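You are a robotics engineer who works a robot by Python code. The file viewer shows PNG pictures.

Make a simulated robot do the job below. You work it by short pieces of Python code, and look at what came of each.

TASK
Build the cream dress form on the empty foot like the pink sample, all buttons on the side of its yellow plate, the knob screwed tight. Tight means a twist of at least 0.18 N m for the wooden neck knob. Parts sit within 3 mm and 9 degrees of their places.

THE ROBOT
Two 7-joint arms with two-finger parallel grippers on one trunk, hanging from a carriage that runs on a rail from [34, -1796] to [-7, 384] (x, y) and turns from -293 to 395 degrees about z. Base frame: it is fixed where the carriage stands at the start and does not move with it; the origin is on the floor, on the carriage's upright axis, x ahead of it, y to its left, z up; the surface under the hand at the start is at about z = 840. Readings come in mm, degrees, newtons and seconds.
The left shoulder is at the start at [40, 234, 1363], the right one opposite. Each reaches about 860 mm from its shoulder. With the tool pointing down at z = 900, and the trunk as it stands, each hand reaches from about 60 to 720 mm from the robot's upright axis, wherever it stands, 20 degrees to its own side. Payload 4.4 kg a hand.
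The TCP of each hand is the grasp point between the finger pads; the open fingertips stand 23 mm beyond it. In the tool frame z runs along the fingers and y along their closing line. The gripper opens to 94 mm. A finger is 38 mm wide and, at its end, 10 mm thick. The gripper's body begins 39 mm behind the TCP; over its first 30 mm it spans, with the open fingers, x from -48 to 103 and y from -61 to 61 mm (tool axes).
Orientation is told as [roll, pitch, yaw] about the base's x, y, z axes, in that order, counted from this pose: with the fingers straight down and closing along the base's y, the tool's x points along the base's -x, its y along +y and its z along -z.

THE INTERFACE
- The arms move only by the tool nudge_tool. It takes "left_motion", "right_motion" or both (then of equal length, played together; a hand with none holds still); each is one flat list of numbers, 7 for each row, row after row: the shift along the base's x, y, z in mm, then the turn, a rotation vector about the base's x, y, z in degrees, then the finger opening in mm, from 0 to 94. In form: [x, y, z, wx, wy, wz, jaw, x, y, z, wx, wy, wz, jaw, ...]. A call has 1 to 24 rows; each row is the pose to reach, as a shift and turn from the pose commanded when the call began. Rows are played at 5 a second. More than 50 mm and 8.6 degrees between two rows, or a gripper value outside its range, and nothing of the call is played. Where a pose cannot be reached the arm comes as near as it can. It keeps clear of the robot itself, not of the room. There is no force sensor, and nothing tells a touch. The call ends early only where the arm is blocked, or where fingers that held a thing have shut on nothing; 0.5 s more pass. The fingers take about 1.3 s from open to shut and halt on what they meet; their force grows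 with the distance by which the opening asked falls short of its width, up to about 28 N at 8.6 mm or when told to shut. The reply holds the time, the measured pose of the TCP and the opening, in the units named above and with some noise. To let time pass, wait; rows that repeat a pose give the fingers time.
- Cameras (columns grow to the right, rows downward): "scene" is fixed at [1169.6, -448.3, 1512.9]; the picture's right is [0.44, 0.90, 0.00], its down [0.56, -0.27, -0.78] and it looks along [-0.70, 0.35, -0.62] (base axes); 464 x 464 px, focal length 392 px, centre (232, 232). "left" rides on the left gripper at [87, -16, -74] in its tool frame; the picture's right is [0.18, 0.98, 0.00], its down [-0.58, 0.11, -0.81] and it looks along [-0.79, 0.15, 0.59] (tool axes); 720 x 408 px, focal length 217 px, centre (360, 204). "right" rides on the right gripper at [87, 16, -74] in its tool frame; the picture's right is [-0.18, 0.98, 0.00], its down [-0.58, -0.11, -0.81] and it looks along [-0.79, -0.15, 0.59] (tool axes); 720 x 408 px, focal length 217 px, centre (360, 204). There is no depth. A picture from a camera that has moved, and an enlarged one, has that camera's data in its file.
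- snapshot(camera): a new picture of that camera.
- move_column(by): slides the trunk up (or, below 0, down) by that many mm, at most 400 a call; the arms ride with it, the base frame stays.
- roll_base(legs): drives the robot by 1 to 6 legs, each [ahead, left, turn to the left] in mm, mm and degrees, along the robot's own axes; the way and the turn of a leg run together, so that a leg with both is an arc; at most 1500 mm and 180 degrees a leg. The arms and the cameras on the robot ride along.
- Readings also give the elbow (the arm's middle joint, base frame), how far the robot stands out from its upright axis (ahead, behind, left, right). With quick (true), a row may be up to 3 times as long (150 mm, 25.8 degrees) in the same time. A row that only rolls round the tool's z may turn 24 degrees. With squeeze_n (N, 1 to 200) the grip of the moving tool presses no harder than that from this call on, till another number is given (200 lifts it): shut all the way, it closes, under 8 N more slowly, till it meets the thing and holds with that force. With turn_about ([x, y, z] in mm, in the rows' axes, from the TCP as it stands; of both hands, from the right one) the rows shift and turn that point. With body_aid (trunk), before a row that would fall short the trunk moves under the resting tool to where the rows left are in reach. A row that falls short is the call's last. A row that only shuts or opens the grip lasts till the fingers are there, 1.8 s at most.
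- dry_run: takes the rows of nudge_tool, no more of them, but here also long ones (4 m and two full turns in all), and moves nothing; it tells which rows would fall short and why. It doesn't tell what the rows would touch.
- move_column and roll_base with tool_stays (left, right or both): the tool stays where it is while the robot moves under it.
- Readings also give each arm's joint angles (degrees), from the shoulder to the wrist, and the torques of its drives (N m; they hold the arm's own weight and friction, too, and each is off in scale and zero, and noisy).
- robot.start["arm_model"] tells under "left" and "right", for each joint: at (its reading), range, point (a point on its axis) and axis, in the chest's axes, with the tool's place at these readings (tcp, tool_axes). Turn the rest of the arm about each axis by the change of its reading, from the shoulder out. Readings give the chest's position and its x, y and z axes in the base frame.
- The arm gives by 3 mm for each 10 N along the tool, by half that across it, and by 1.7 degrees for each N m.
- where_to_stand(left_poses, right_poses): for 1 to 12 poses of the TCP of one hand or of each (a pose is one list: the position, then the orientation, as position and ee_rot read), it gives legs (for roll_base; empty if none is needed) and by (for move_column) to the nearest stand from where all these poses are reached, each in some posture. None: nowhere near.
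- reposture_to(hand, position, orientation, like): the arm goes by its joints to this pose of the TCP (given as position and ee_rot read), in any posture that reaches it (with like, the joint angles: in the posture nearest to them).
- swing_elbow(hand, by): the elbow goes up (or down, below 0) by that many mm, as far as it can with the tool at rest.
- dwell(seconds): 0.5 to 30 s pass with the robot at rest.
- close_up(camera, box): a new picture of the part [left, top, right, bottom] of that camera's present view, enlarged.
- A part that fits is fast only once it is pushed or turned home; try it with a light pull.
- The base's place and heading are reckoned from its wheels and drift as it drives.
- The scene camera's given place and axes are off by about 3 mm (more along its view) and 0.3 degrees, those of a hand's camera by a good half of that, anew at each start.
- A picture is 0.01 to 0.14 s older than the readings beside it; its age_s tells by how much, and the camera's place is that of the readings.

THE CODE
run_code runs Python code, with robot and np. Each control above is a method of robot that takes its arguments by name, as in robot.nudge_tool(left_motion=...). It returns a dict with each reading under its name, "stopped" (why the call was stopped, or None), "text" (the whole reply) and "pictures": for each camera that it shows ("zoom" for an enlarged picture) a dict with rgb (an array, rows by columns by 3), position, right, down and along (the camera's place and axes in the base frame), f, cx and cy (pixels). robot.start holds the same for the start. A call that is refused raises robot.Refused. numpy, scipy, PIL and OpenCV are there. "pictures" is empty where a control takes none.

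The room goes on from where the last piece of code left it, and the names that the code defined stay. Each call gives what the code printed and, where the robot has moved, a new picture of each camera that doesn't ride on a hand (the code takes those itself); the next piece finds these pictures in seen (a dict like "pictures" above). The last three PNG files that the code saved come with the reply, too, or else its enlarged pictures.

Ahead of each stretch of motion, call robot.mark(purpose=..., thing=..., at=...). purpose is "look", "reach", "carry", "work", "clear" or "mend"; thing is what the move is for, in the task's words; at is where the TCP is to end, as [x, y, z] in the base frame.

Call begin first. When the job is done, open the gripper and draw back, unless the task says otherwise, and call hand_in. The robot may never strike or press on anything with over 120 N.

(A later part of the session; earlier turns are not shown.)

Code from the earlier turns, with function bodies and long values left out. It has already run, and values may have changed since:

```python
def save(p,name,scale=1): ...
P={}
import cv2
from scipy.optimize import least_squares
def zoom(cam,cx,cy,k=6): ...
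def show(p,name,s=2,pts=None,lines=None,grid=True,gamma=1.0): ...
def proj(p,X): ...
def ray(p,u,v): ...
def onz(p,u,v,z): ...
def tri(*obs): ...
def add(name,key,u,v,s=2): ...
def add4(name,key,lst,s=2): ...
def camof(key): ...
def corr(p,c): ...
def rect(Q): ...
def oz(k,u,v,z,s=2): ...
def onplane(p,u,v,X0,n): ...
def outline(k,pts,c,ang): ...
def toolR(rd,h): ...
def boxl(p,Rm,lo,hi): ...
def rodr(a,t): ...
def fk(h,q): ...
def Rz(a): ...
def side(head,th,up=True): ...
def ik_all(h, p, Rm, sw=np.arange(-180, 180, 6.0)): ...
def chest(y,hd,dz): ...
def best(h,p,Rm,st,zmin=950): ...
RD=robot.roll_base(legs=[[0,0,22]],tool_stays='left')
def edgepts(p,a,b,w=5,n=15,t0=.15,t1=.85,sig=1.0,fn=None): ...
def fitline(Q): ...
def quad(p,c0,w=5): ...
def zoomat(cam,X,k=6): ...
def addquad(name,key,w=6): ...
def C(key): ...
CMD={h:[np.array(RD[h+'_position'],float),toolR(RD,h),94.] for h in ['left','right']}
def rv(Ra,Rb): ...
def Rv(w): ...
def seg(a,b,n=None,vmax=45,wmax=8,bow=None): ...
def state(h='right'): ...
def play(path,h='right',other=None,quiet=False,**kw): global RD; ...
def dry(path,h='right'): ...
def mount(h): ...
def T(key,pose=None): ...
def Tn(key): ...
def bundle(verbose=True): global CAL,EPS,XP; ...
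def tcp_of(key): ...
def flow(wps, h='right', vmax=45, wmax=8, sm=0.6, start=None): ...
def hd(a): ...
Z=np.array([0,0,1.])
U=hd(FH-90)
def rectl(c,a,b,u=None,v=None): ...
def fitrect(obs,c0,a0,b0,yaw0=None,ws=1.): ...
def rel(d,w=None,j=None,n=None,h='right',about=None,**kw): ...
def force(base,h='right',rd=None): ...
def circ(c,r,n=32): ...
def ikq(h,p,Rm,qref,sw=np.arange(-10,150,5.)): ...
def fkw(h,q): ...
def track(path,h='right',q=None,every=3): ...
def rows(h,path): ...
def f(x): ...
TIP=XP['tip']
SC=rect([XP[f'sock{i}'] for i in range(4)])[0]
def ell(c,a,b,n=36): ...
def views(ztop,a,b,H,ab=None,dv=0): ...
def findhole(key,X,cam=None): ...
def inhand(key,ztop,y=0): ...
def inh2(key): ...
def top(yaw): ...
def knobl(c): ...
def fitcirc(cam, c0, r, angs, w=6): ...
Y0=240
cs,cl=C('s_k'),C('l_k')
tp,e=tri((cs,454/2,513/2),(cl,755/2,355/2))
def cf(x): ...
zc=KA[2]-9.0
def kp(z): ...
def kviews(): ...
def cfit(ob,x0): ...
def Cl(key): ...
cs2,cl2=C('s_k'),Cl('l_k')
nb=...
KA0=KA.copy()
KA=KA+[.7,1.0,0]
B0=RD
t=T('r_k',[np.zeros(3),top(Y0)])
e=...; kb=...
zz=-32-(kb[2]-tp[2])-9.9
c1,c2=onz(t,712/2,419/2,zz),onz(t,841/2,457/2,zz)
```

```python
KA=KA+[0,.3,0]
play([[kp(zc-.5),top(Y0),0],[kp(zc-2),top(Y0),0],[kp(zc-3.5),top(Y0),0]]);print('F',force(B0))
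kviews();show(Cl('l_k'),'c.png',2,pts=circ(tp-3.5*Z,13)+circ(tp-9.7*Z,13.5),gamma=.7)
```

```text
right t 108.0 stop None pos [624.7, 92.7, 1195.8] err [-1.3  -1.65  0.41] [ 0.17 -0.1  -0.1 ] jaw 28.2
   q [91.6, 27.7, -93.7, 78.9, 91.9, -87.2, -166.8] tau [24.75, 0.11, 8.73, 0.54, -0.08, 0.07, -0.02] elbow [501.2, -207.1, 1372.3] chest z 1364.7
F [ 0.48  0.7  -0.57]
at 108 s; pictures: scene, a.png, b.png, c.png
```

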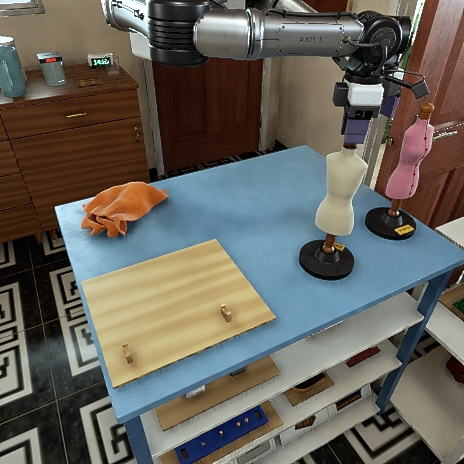

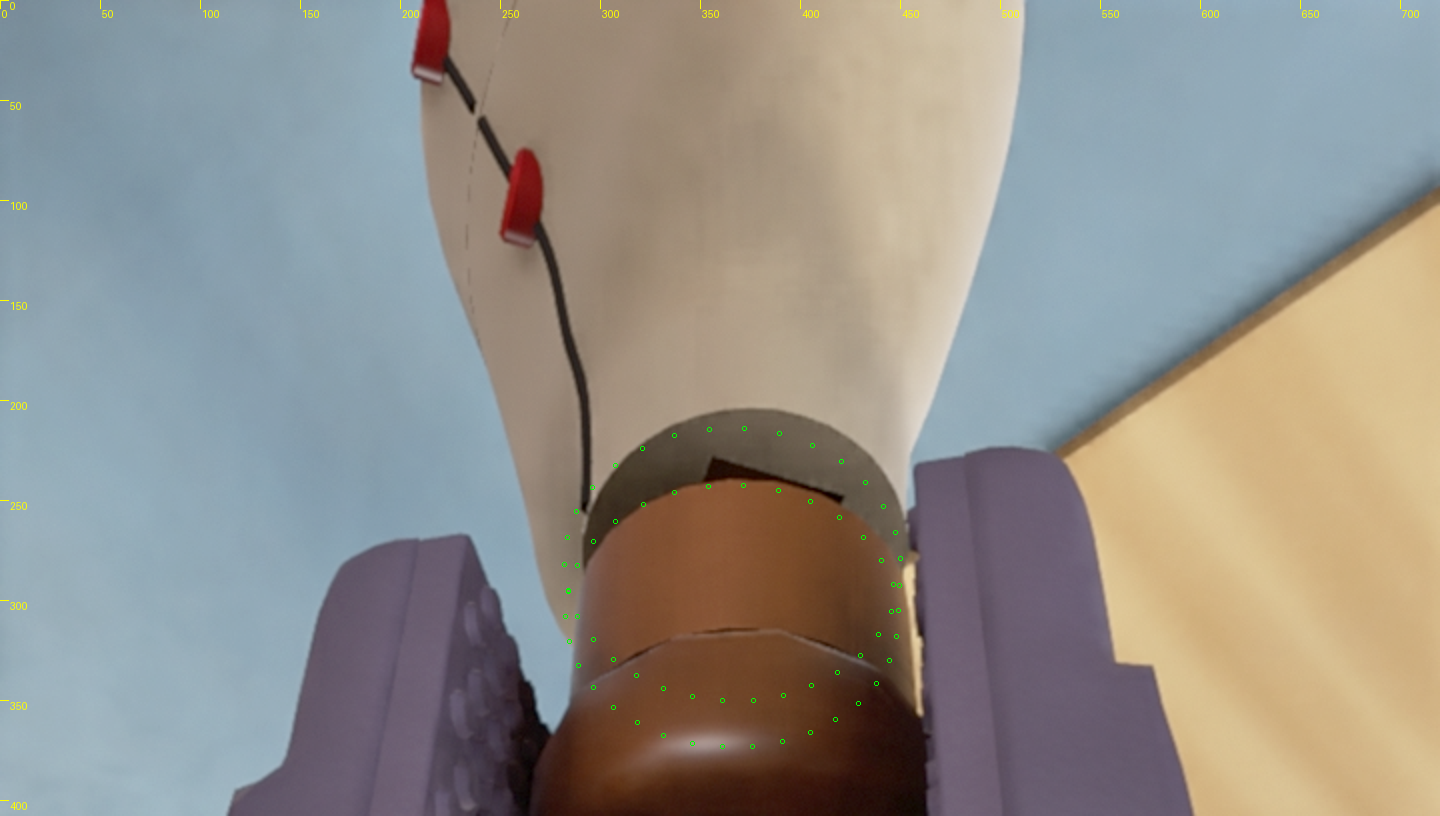

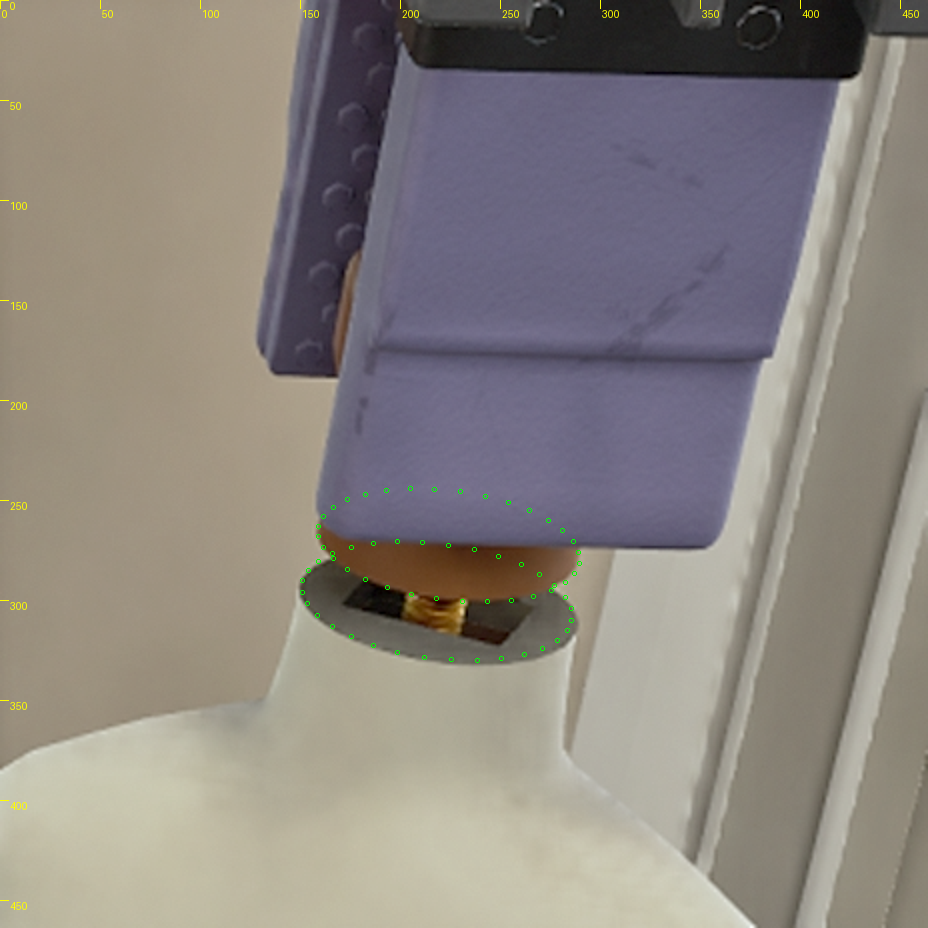

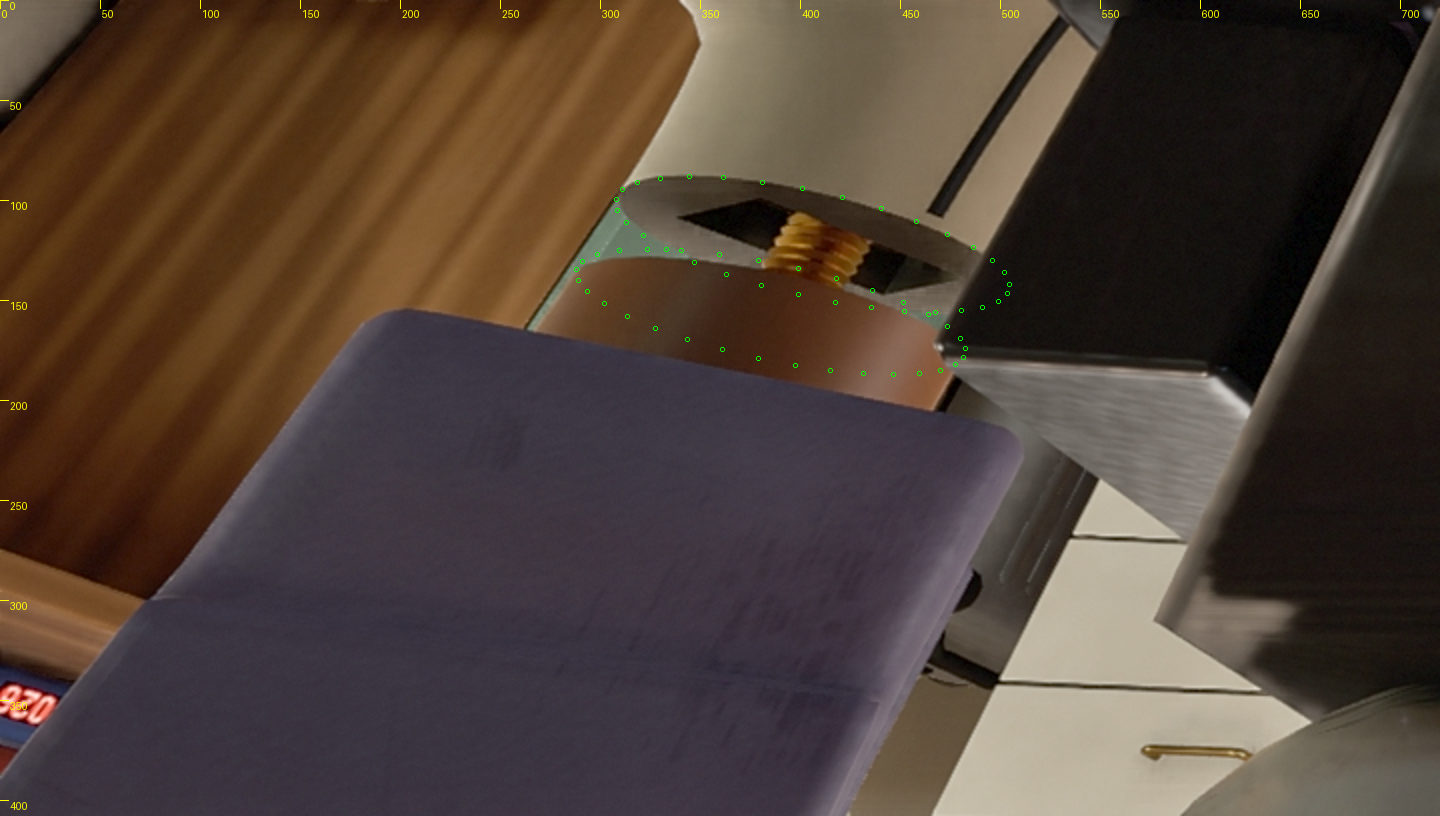

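```python
for dz in (6.5,9,11.5):
    play([[kp(zc-dz+1.3),top(Y0),0],[kp(zc-dz),top(Y0),0]]);F=force(B0);print(dz,'F',F)
    if F[2]<-3: break
kviews();show(Cl('l_k'),'c.png',2,pts=circ(tp-6.5*Z,13)+circ(tp-9.7*Z,13.5),gamma=.7)
```

```text
right t 108.6 stop None pos [625.3, 91.6, 1192.0] err [-0.7  -2.75 -0.39] [ 0.17 -0.1  -0.1 ] jaw 28.2
   q [91.3, 27.9, -93.7, 79.2, 91.7, -87.0, -166.7] tau [23.88, -0.26, 8.37, -0.02, -0.09, -0.05, -0.08] elbow [499.5, -211.2, 1373.4] chest z 1364.7
6.5 F [ 0.58  0.1  -1.58]
right t 109.2 stop None pos [626.2, 92.9, 1192.3] err [ 0.2  -1.45  2.41] [ 0.14  0.04 -0.2 ] jaw 28.2
   q [91.2, 27.8, -93.6, 78.8, 91.7, -87.0, -167.0] tau [21.71, 0.66, 7.35, 0.32, -0.2, 0.15, -0.06] elbow [499.1, -210.0, 1369.0] chest z 1364.8
9 F [ 1.39  0.9  -5.29]
at 109 s; pictures: scene, a.png, b.png, c.png
```

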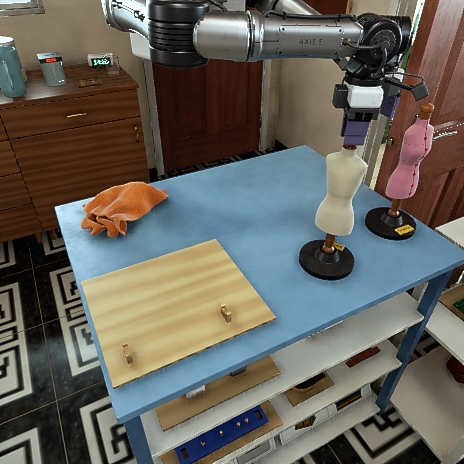

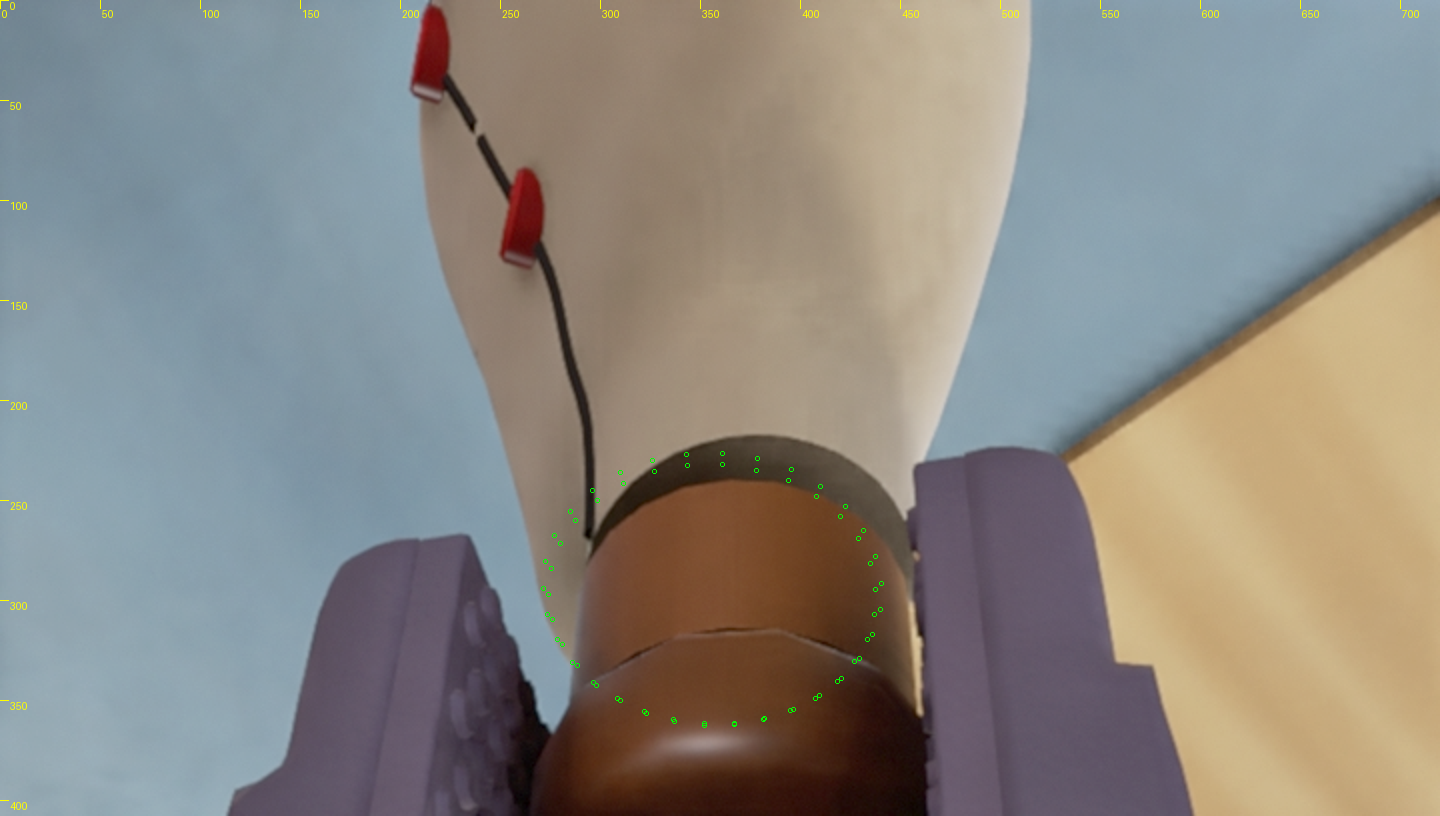

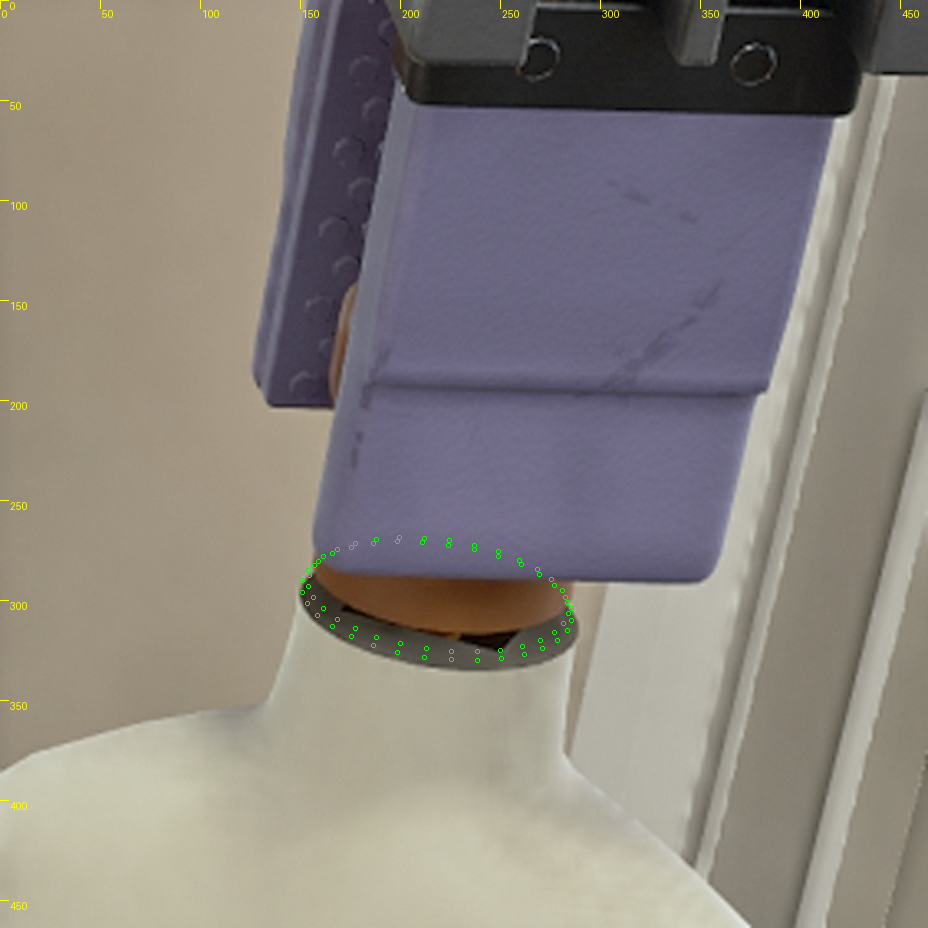

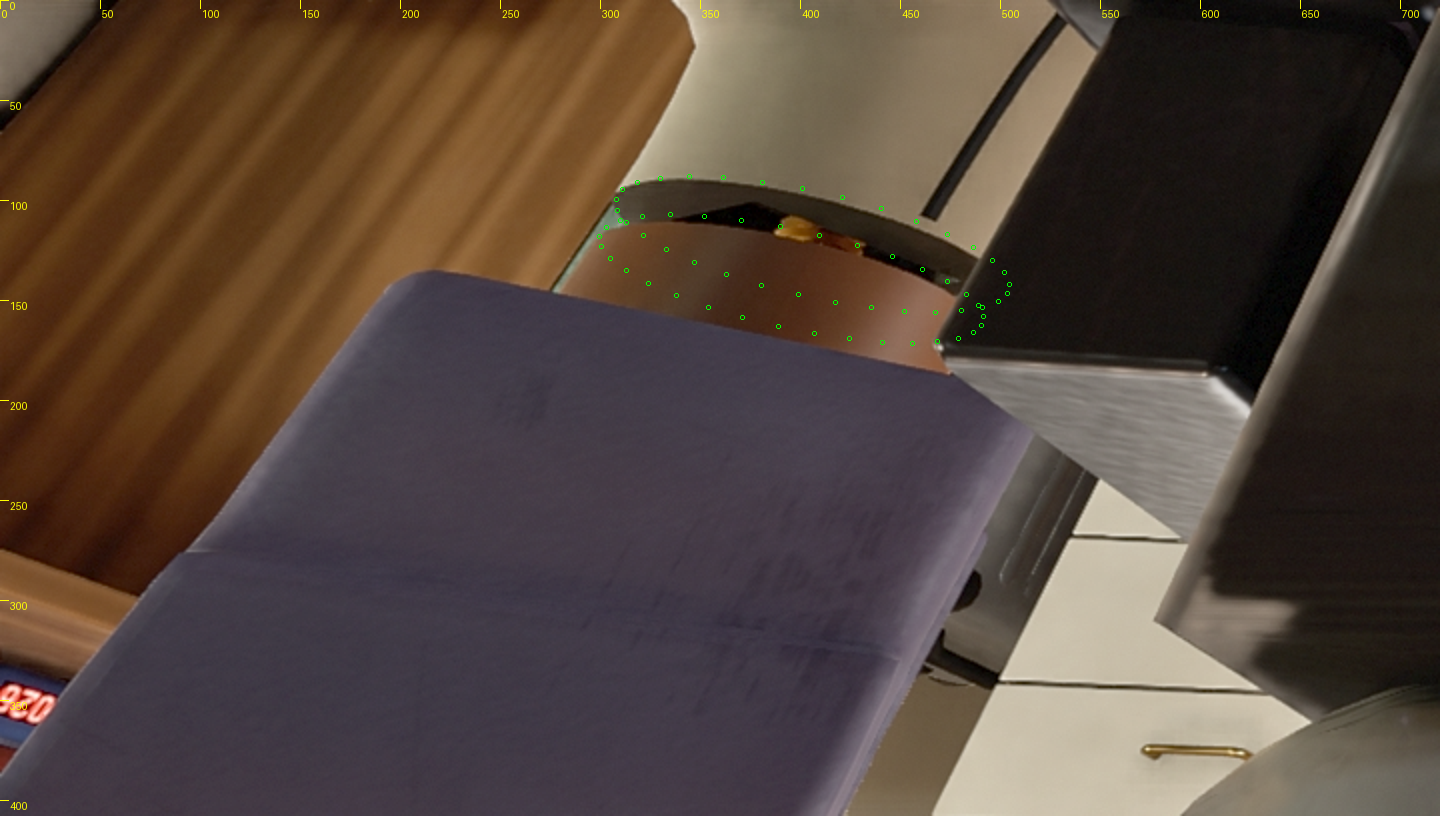

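```python
CMD['left']=[np.array([507.5,254.1,1163.0]),toolR(RD,'left'),94.];print(RD['left_position'],RD['left_ee_rot'])
lh=-10;Rl=side(lh,45,up=False);pl=SC-57*hd(lh);pl[2]=888
lw=[[np.array([510,150,1010.]),side(-6,62,up=False),30],[pl-10*hd(lh)+25*Z,Rl,4],[pl+6*Z,Rl,4,10]]
path=flow(lw,h='left');track(path,'left',every=2);dry(path+[[pl-5*Z,Rl,4]],'left')
```

```text
[508.0, 253.3, 1162.8] [-0.1, 0.0, 0.0]
0 [ 508.  229. 1126.] [  60.   14.  -60.   89.   55. -104.   38.] [ 233.  412. 1196.] 55.0 11
2 [ 509.  179. 1053.] [ 53.  13. -66.  92.  40. -87.  40.] [ 210.  395. 1150.] 55.0 28
4 [526. 136. 980.] [ 47.  10. -73.  86.  25. -68.  43.] [ 196.  368. 1116.] 55.0 33
6 [556. 108. 918.] [ 44.   4. -77.  72.  14. -48.  46.] [ 196.  329. 1099.] 55.0 27
8 [568. 103. 894.] [ 43.   1. -78.  64.  12. -42.  47.] [ 201.  309. 1097.] 55.0 24
every row is in reach
at 109 s; pictures: scene
```

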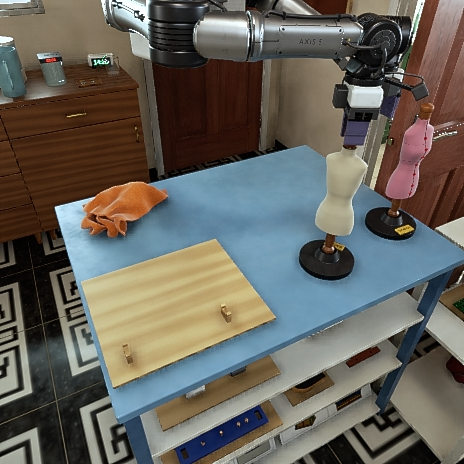

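```python
robot.mark(purpose='reach',thing='foot of the cream dress form, to steady it',at=[float(x) for x in pl])
play(path,'left');state('right');BL=RD
P['l7']=robot.snapshot(camera='left')['pictures']['left'];show(C('l7'),'a.png',2,pts=[pl+2.8*hd(lh)-29*Z],gamma=.7)
P['s_b']=zoomat('scene',SC+[-30,0,60],3);show(C('s_b'),'b.png',2,pts=circ(SC,14),gamma=.7)
```

```text
left t 111.5 stop None pos [567.1, 102.3, 894.2] err [-0.89 -0.23  0.2 ] [0.24 0.16 0.11] jaw 5.3
   q [43.6, 1.3, -77.8, 64.0, 11.5, -42.6, 47.6] tau [12.99, -6.81, 5.77, 5.34, -0.27, 0.27, 0.01] elbow [199.8, 308.6, 1095.5] chest z 1364.5
right t 111.5 stop None pos [626.4, 92.8, 1192.3] err [ 0.4  -1.55  2.41] [ 0.14  0.04 -0.2 ] jaw 28.2
   q [91.2, 27.8, -93.6, 78.8, 91.7, -87.0, -167.0] tau [22.52, 0.2, 7.04, 0.38, -0.24, -0.05, 0.02] elbow [499.1, -210.0, 1369.0] chest z 1364.5
at 111 s; pictures: scene, a.png, b.png
```

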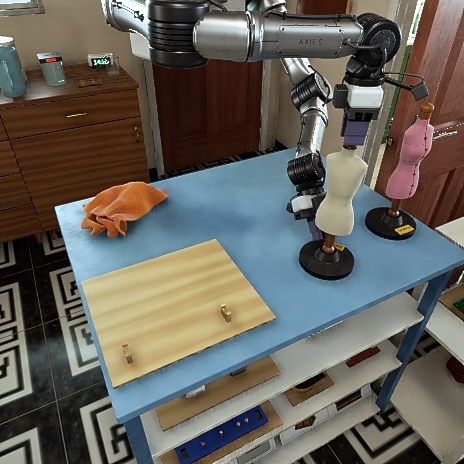

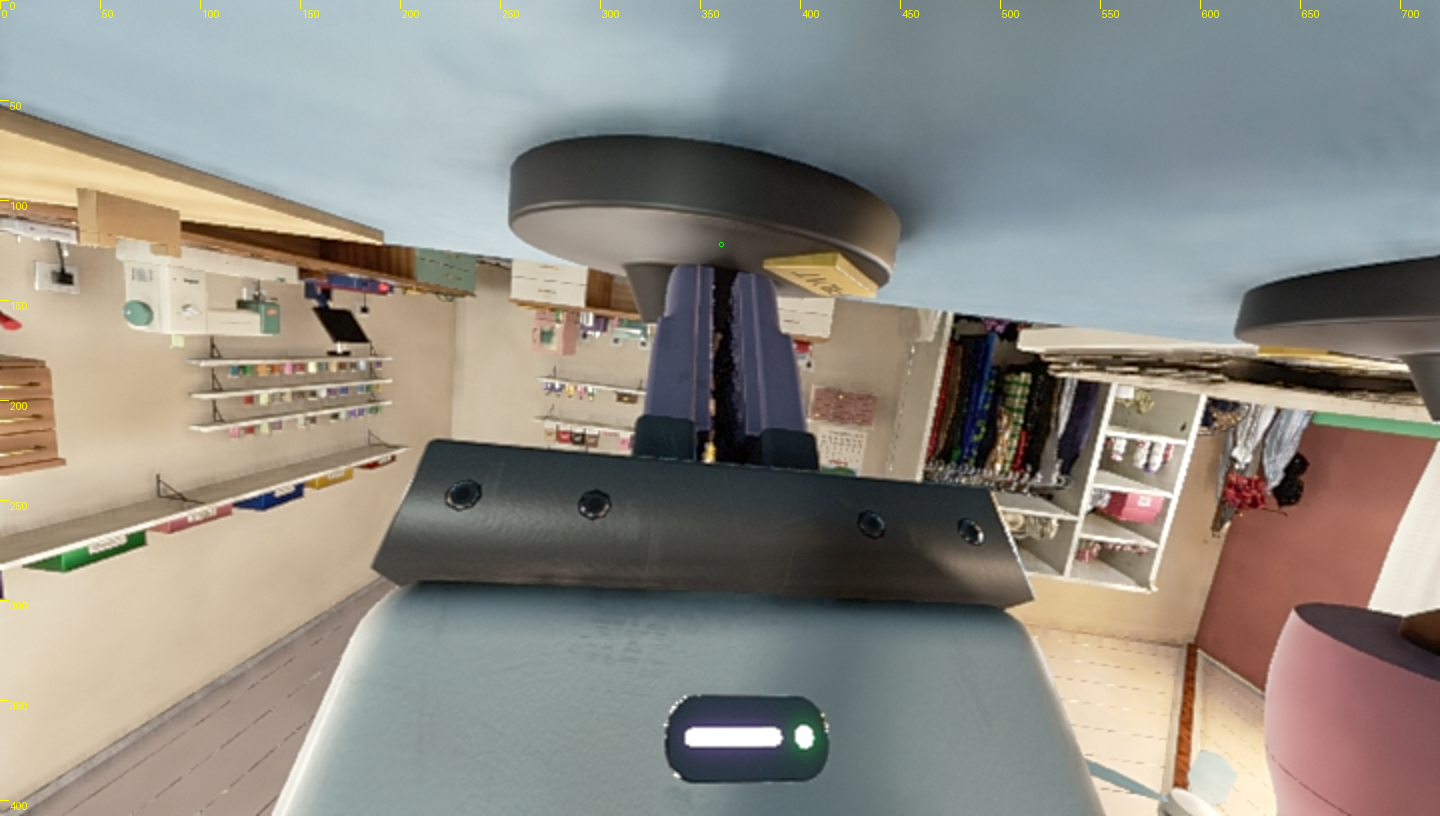

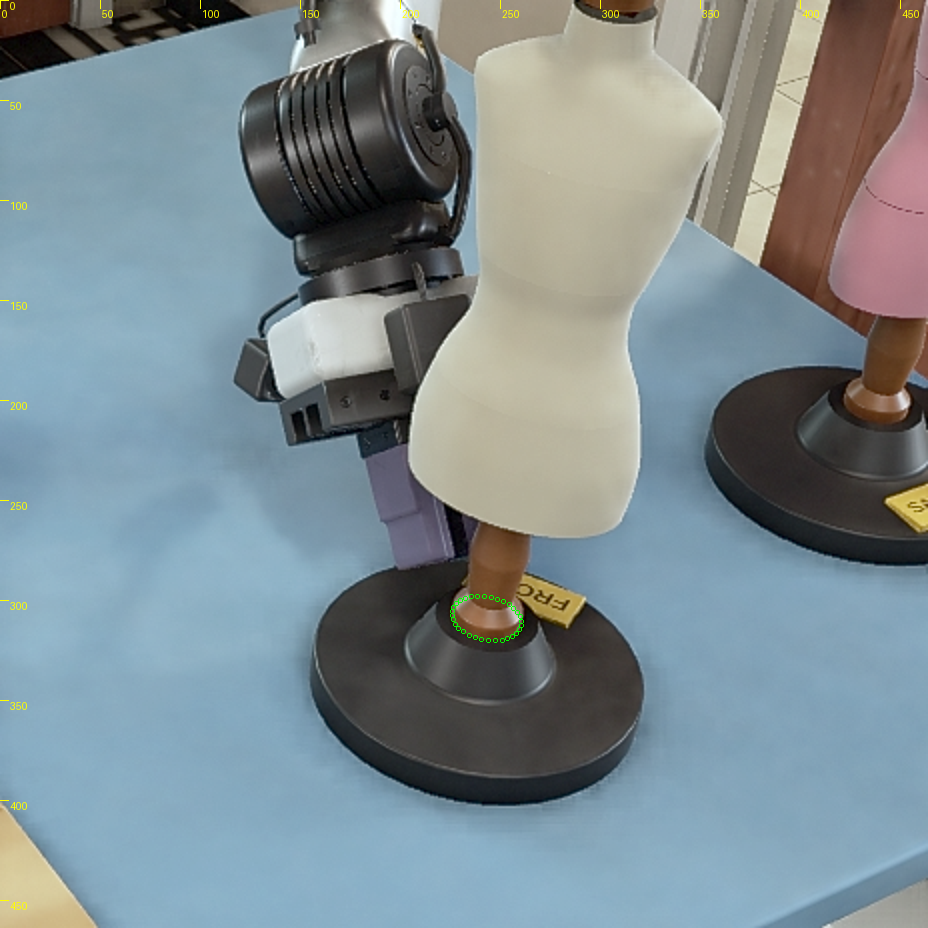

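```python
pl2=pl+[0,-5,0]
robot.mark(purpose='work',thing='foot of the cream dress form, held down',at=[float(x) for x in pl2])
play([[pl2+2*Z,Rl,4],[pl2-1*Z,Rl,4],[pl2-4*Z,Rl,4]],'left');F=force(BL,'left');print('F',F)
if F[2]>-7:
    play([[pl2-6.5*Z,Rl,4]],'left');F=force(BL,'left');print('F',F)
P['l8']=zoom('left',355,115,3);show(C('l8'),'a.png',2,gamma=.7)
P['s_f']=zoom('scene',327,259);show(C('s_f'),'b.png',2,pts=circ(SC,14)+[XP[f'plate{i}'] for i in range(3)],gamma=.7)
```

```text
left t 112.2 stop None pos [568.2, 98.4, 885.8] err [0.21 0.87 1.8 ] [0.24 0.16 0.11] jaw 5.2
   q [42.9, 0.1, -77.7, 62.0, 10.5, -41.7, 47.9] tau [11.36, -6.32, 4.75, 5.03, -0.21, 0.2, -0.01] elbow [202.8, 301.6, 1095.4] chest z 1364.7
F [-0.02 -0.64 -2.34]
left t 112.6 stop None pos [568.2, 98.3, 885.8] err [0.21 0.77 4.3 ] [0.23 0.06 0.21] jaw 5.2
   q [42.8, 0.1, -77.7, 62.1, 10.3, -41.7, 47.9] tau [8.88, -7.17, 3.24, 3.55, 0.17, 0.25, -0.02] elbow [202.8, 301.6, 1095.4] chest z 1364.7
F [  4.91  -4.05 -10.83]
at 113 s; pictures: scene, a.png, b.png
```

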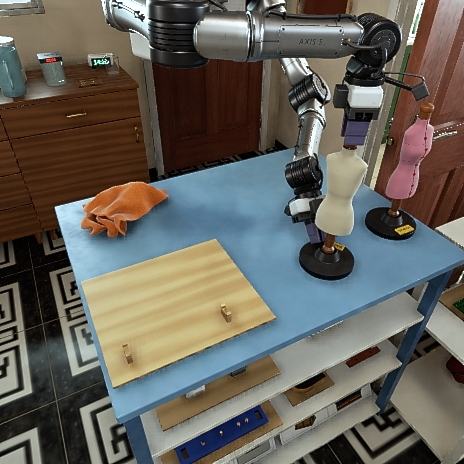

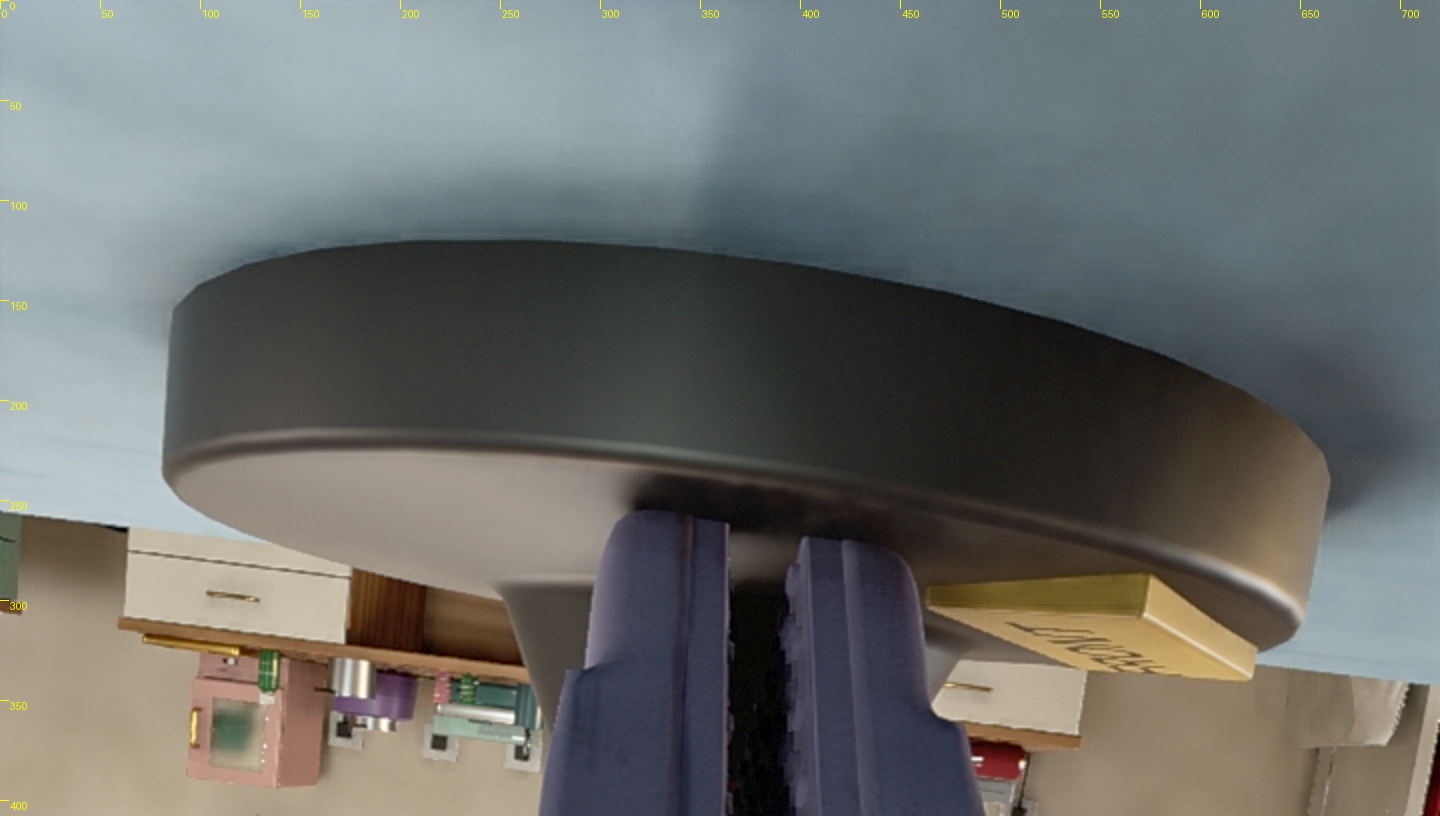

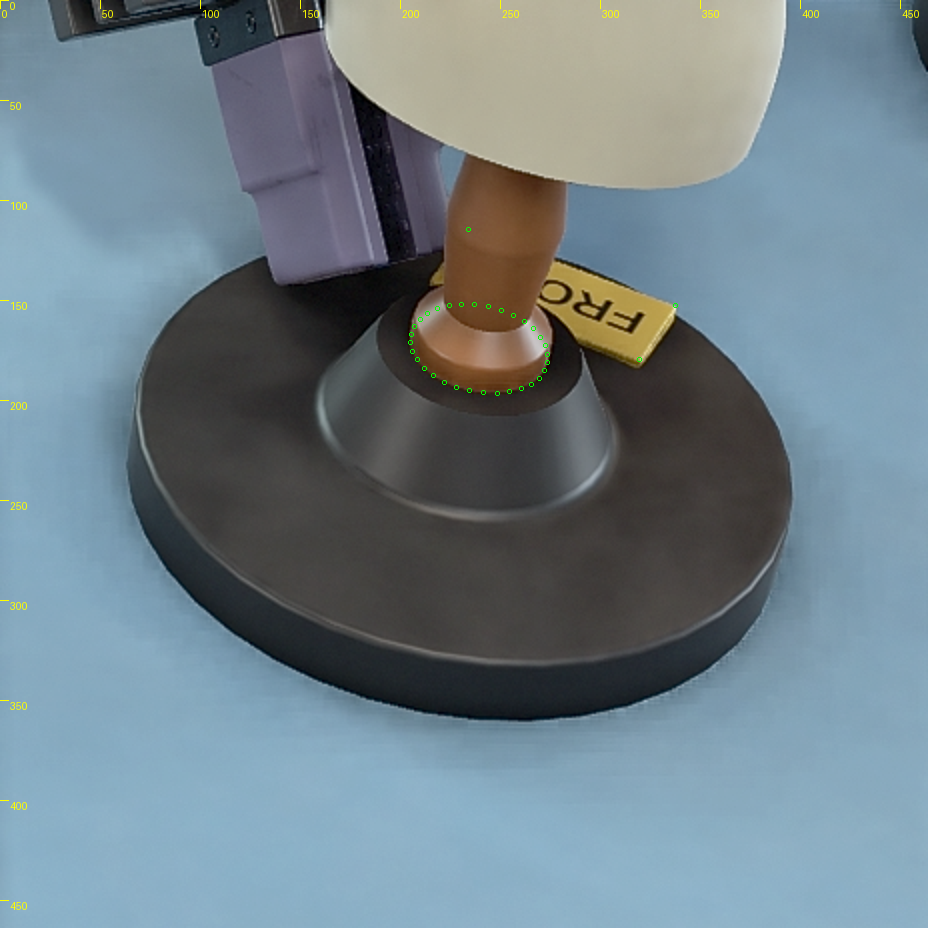

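```python
import inspect
P['s_k0']=zoomat('scene',TIP,6); P['r_k0']=zoom('right',355,125,4); P['s_f0']=zoom('scene',327,259)
P['s_all0']=robot.snapshot(camera='scene')['pictures']['scene']
show(P['s_k0'],'a.png',2); show(P['r_k0'],'b.png',1.5); show(P['s_all0'],'c.png',2)
```

```text
at 113 s; pictures: a.png, b.png, c.png
```

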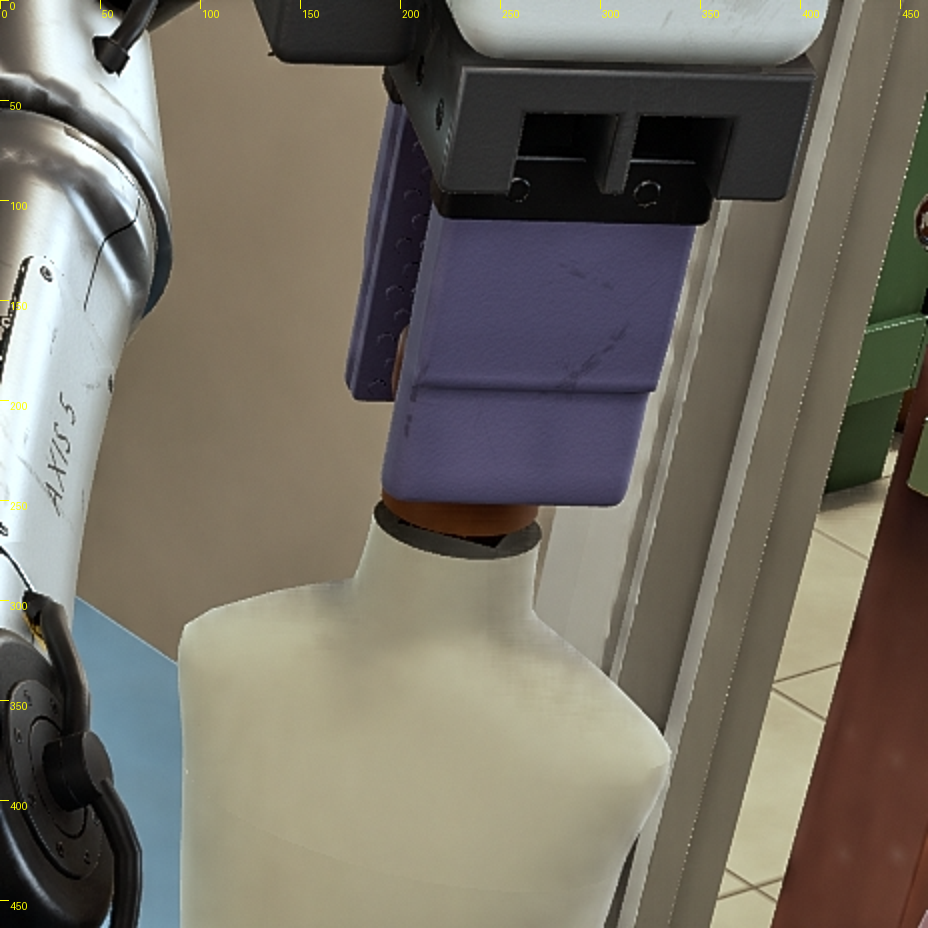

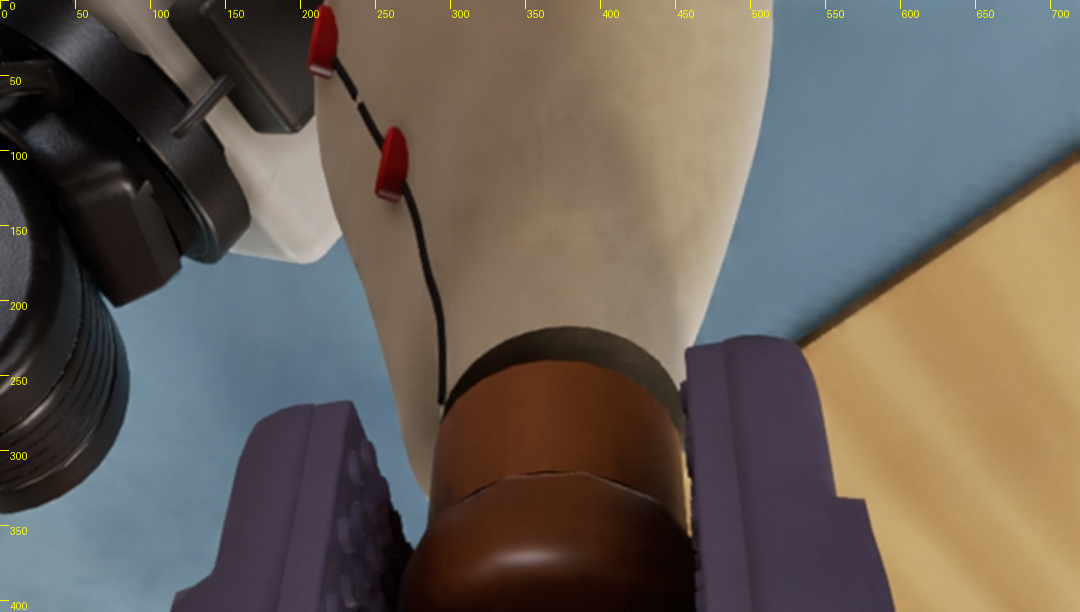

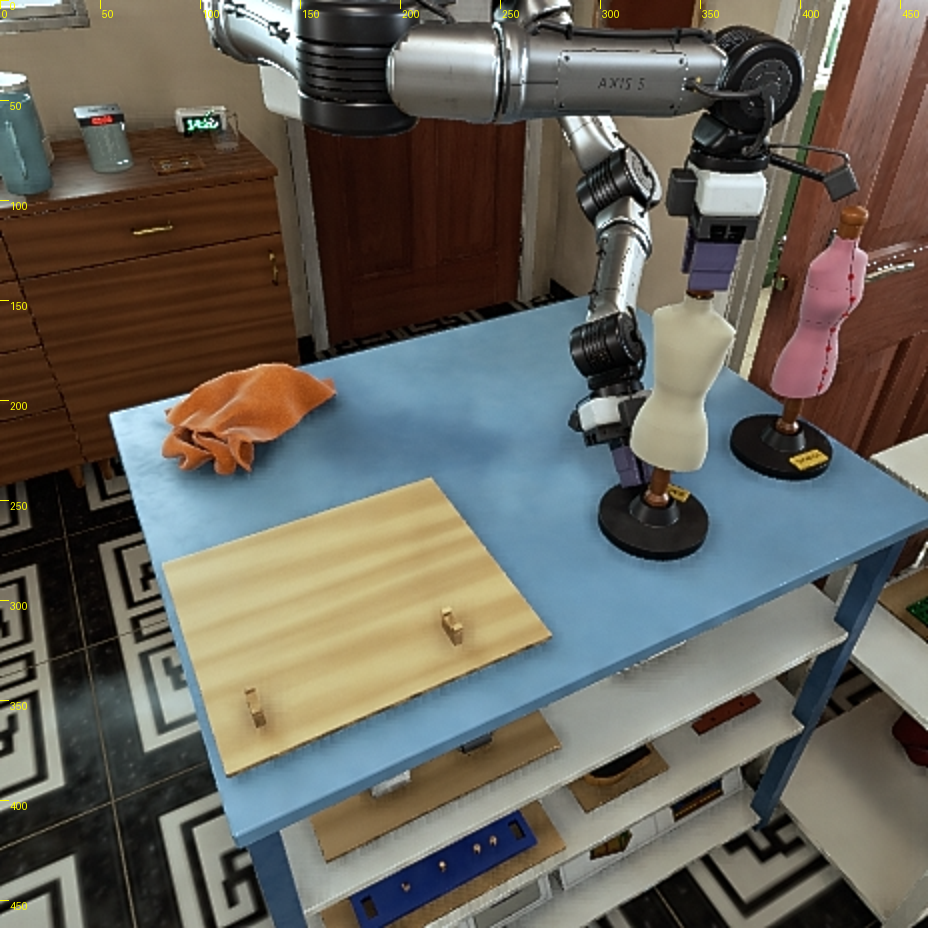

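```python
robot.mark(purpose='work',thing='wooden neck knob',at=[float(x) for x in kp(1188.7)])
YAW=240.0
def turn(dy,z1,jaw=0,step=20,xy=None):
    global YAW
    n=int(np.ceil(abs(dy)/step));p0=CMD['right'][0].copy();p1=kp(z1) if xy is None else np.array([xy[0],xy[1],z1])
    path=[[p0+(p1-p0)*i/n,top(YAW+dy*i/n),jaw] for i in range(1,n+1)]
    try: play(path)
    finally:
        if np.allclose(CMD['right'][1],path[-1][1]): YAW+=dy
    print('YAW',YAW,'F',force(B0),'left F',force(BL,'left'),RD['left_position'])
def kv(tag):
    P['s_'+tag]=zoomat('scene',TIP,6); P['r_'+tag]=zoom('right',355,125,4); P['s_f'+tag]=zoom('scene',327,259)
    show(P['s_'+tag],'a.png',2); show(P['r_'+tag],'b.png',1.5); show(C('s_f'+tag),'c.png',1.5,pts=[XP['plate0'],XP['plate1'],XP['plate2']])
try:
    turn(-160,1189.0)
    kv('k1')
except robot.Refused as e: print('refused',e)
```

```text
right t 114.7 stop None pos [626.3, 93.6, 1192.7] err [ 0.3  -0.75  3.7 ] [-0.08  0.12 -0.3 ] jaw 28.2
   q [91.9, 27.4, -95.6, 78.5, 92.7, -86.0, -6.9] tau [21.84, 0.3, 6.79, 0.27, -0.13, 0.18, 0.02] elbow [502.0, -205.1, 1375.2] chest z 1367.7
YAW 80.0 F [ 1.2   1.05 -6.23] left F [ 1.76 -3.59 -9.29] [568.4, 98.2, 885.8]
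at 115 s; pictures: scene, a.png, b.png, c.png
```

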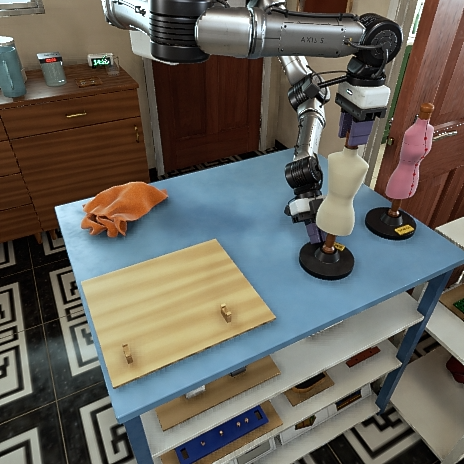

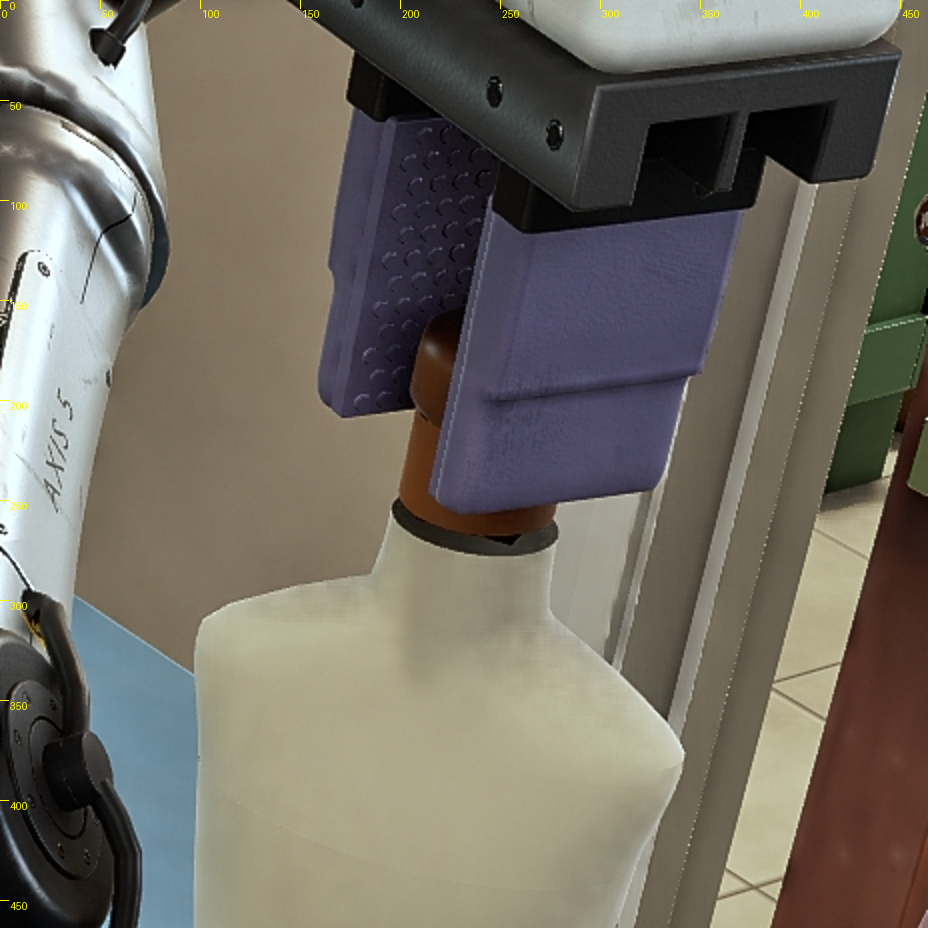

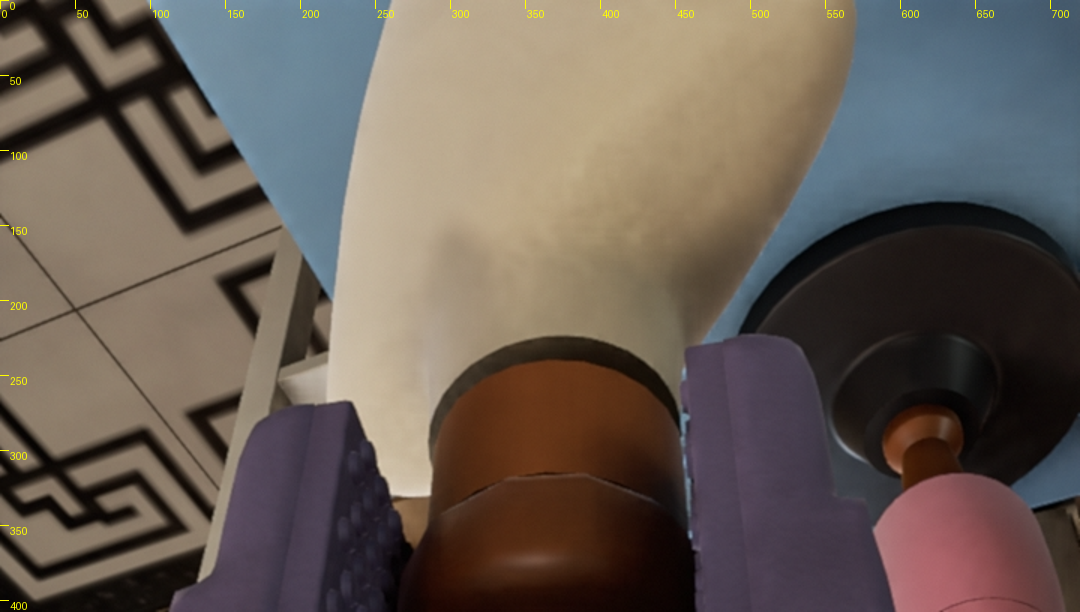

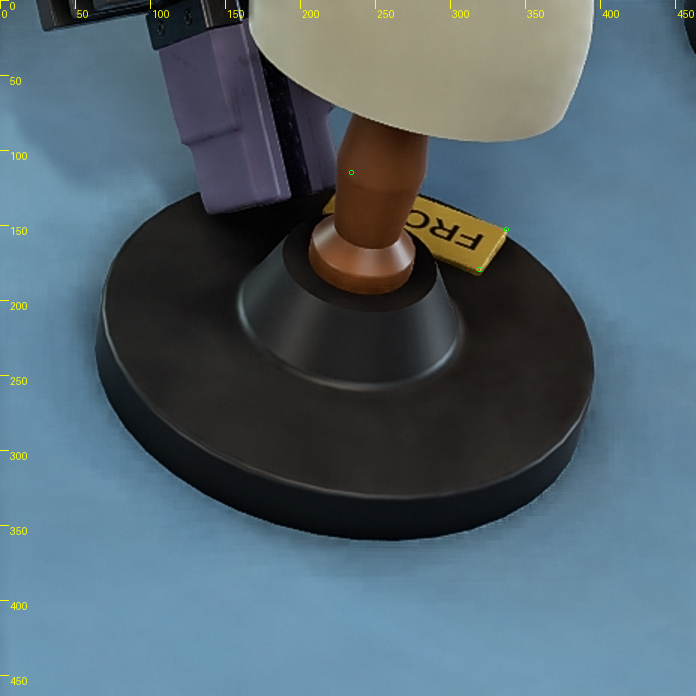

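```python
EK=np.array([-1.5,0.2,0]); AX=(kp(0)+top(240)@EK)[:2]; print(AX)
def turn(dy,z1,jaw=0,step=20):
    global YAW
    n=int(np.ceil(abs(dy)/step));p0=CMD['right'][0].copy()
    ideal=lambda y,z: np.array([AX[0],AX[1],z])-top(y)@EK
    off=p0-ideal(YAW,p0[2])
    path=[[ideal(YAW+dy*i/n,p0[2]+(z1-p0[2])*i/n)+off*max(0,1-i/min(n,4)),top(YAW+dy*i/n),jaw] for i in range(1,n+1)]
    try: play(path)
    finally:
        if np.allclose(CMD['right'][1],path[-1][1]): YAW+=dy
    print('YAW',YAW,'F',force(B0),'left F',force(BL,'left'),RD['left_position'])
turn(-160,1188.6)
kv('k2')
```

```text
[625.42  92.95]
right t 116.7 stop None pos [624.3, 93.3, 1190.6] err [-0.67 -1.09  2.  ] [ 0.34  0.36 -0.4 ] jaw 28.2
   q [92.8, 27.6, -96.9, 78.8, 93.9, -84.8, 153.1] tau [21.53, 0.64, 7.46, 0.24, -0.29, 0.32, 0.03] elbow [502.0, -207.6, 1382.5] chest z 1367.4
YAW -80.0 F [ 2.19  1.73 -5.7 ] left F [ 1.11 -3.2  -9.33] [568.4, 98.2, 885.8]
at 117 s; pictures: scene, a.png, b.png, c.png
```

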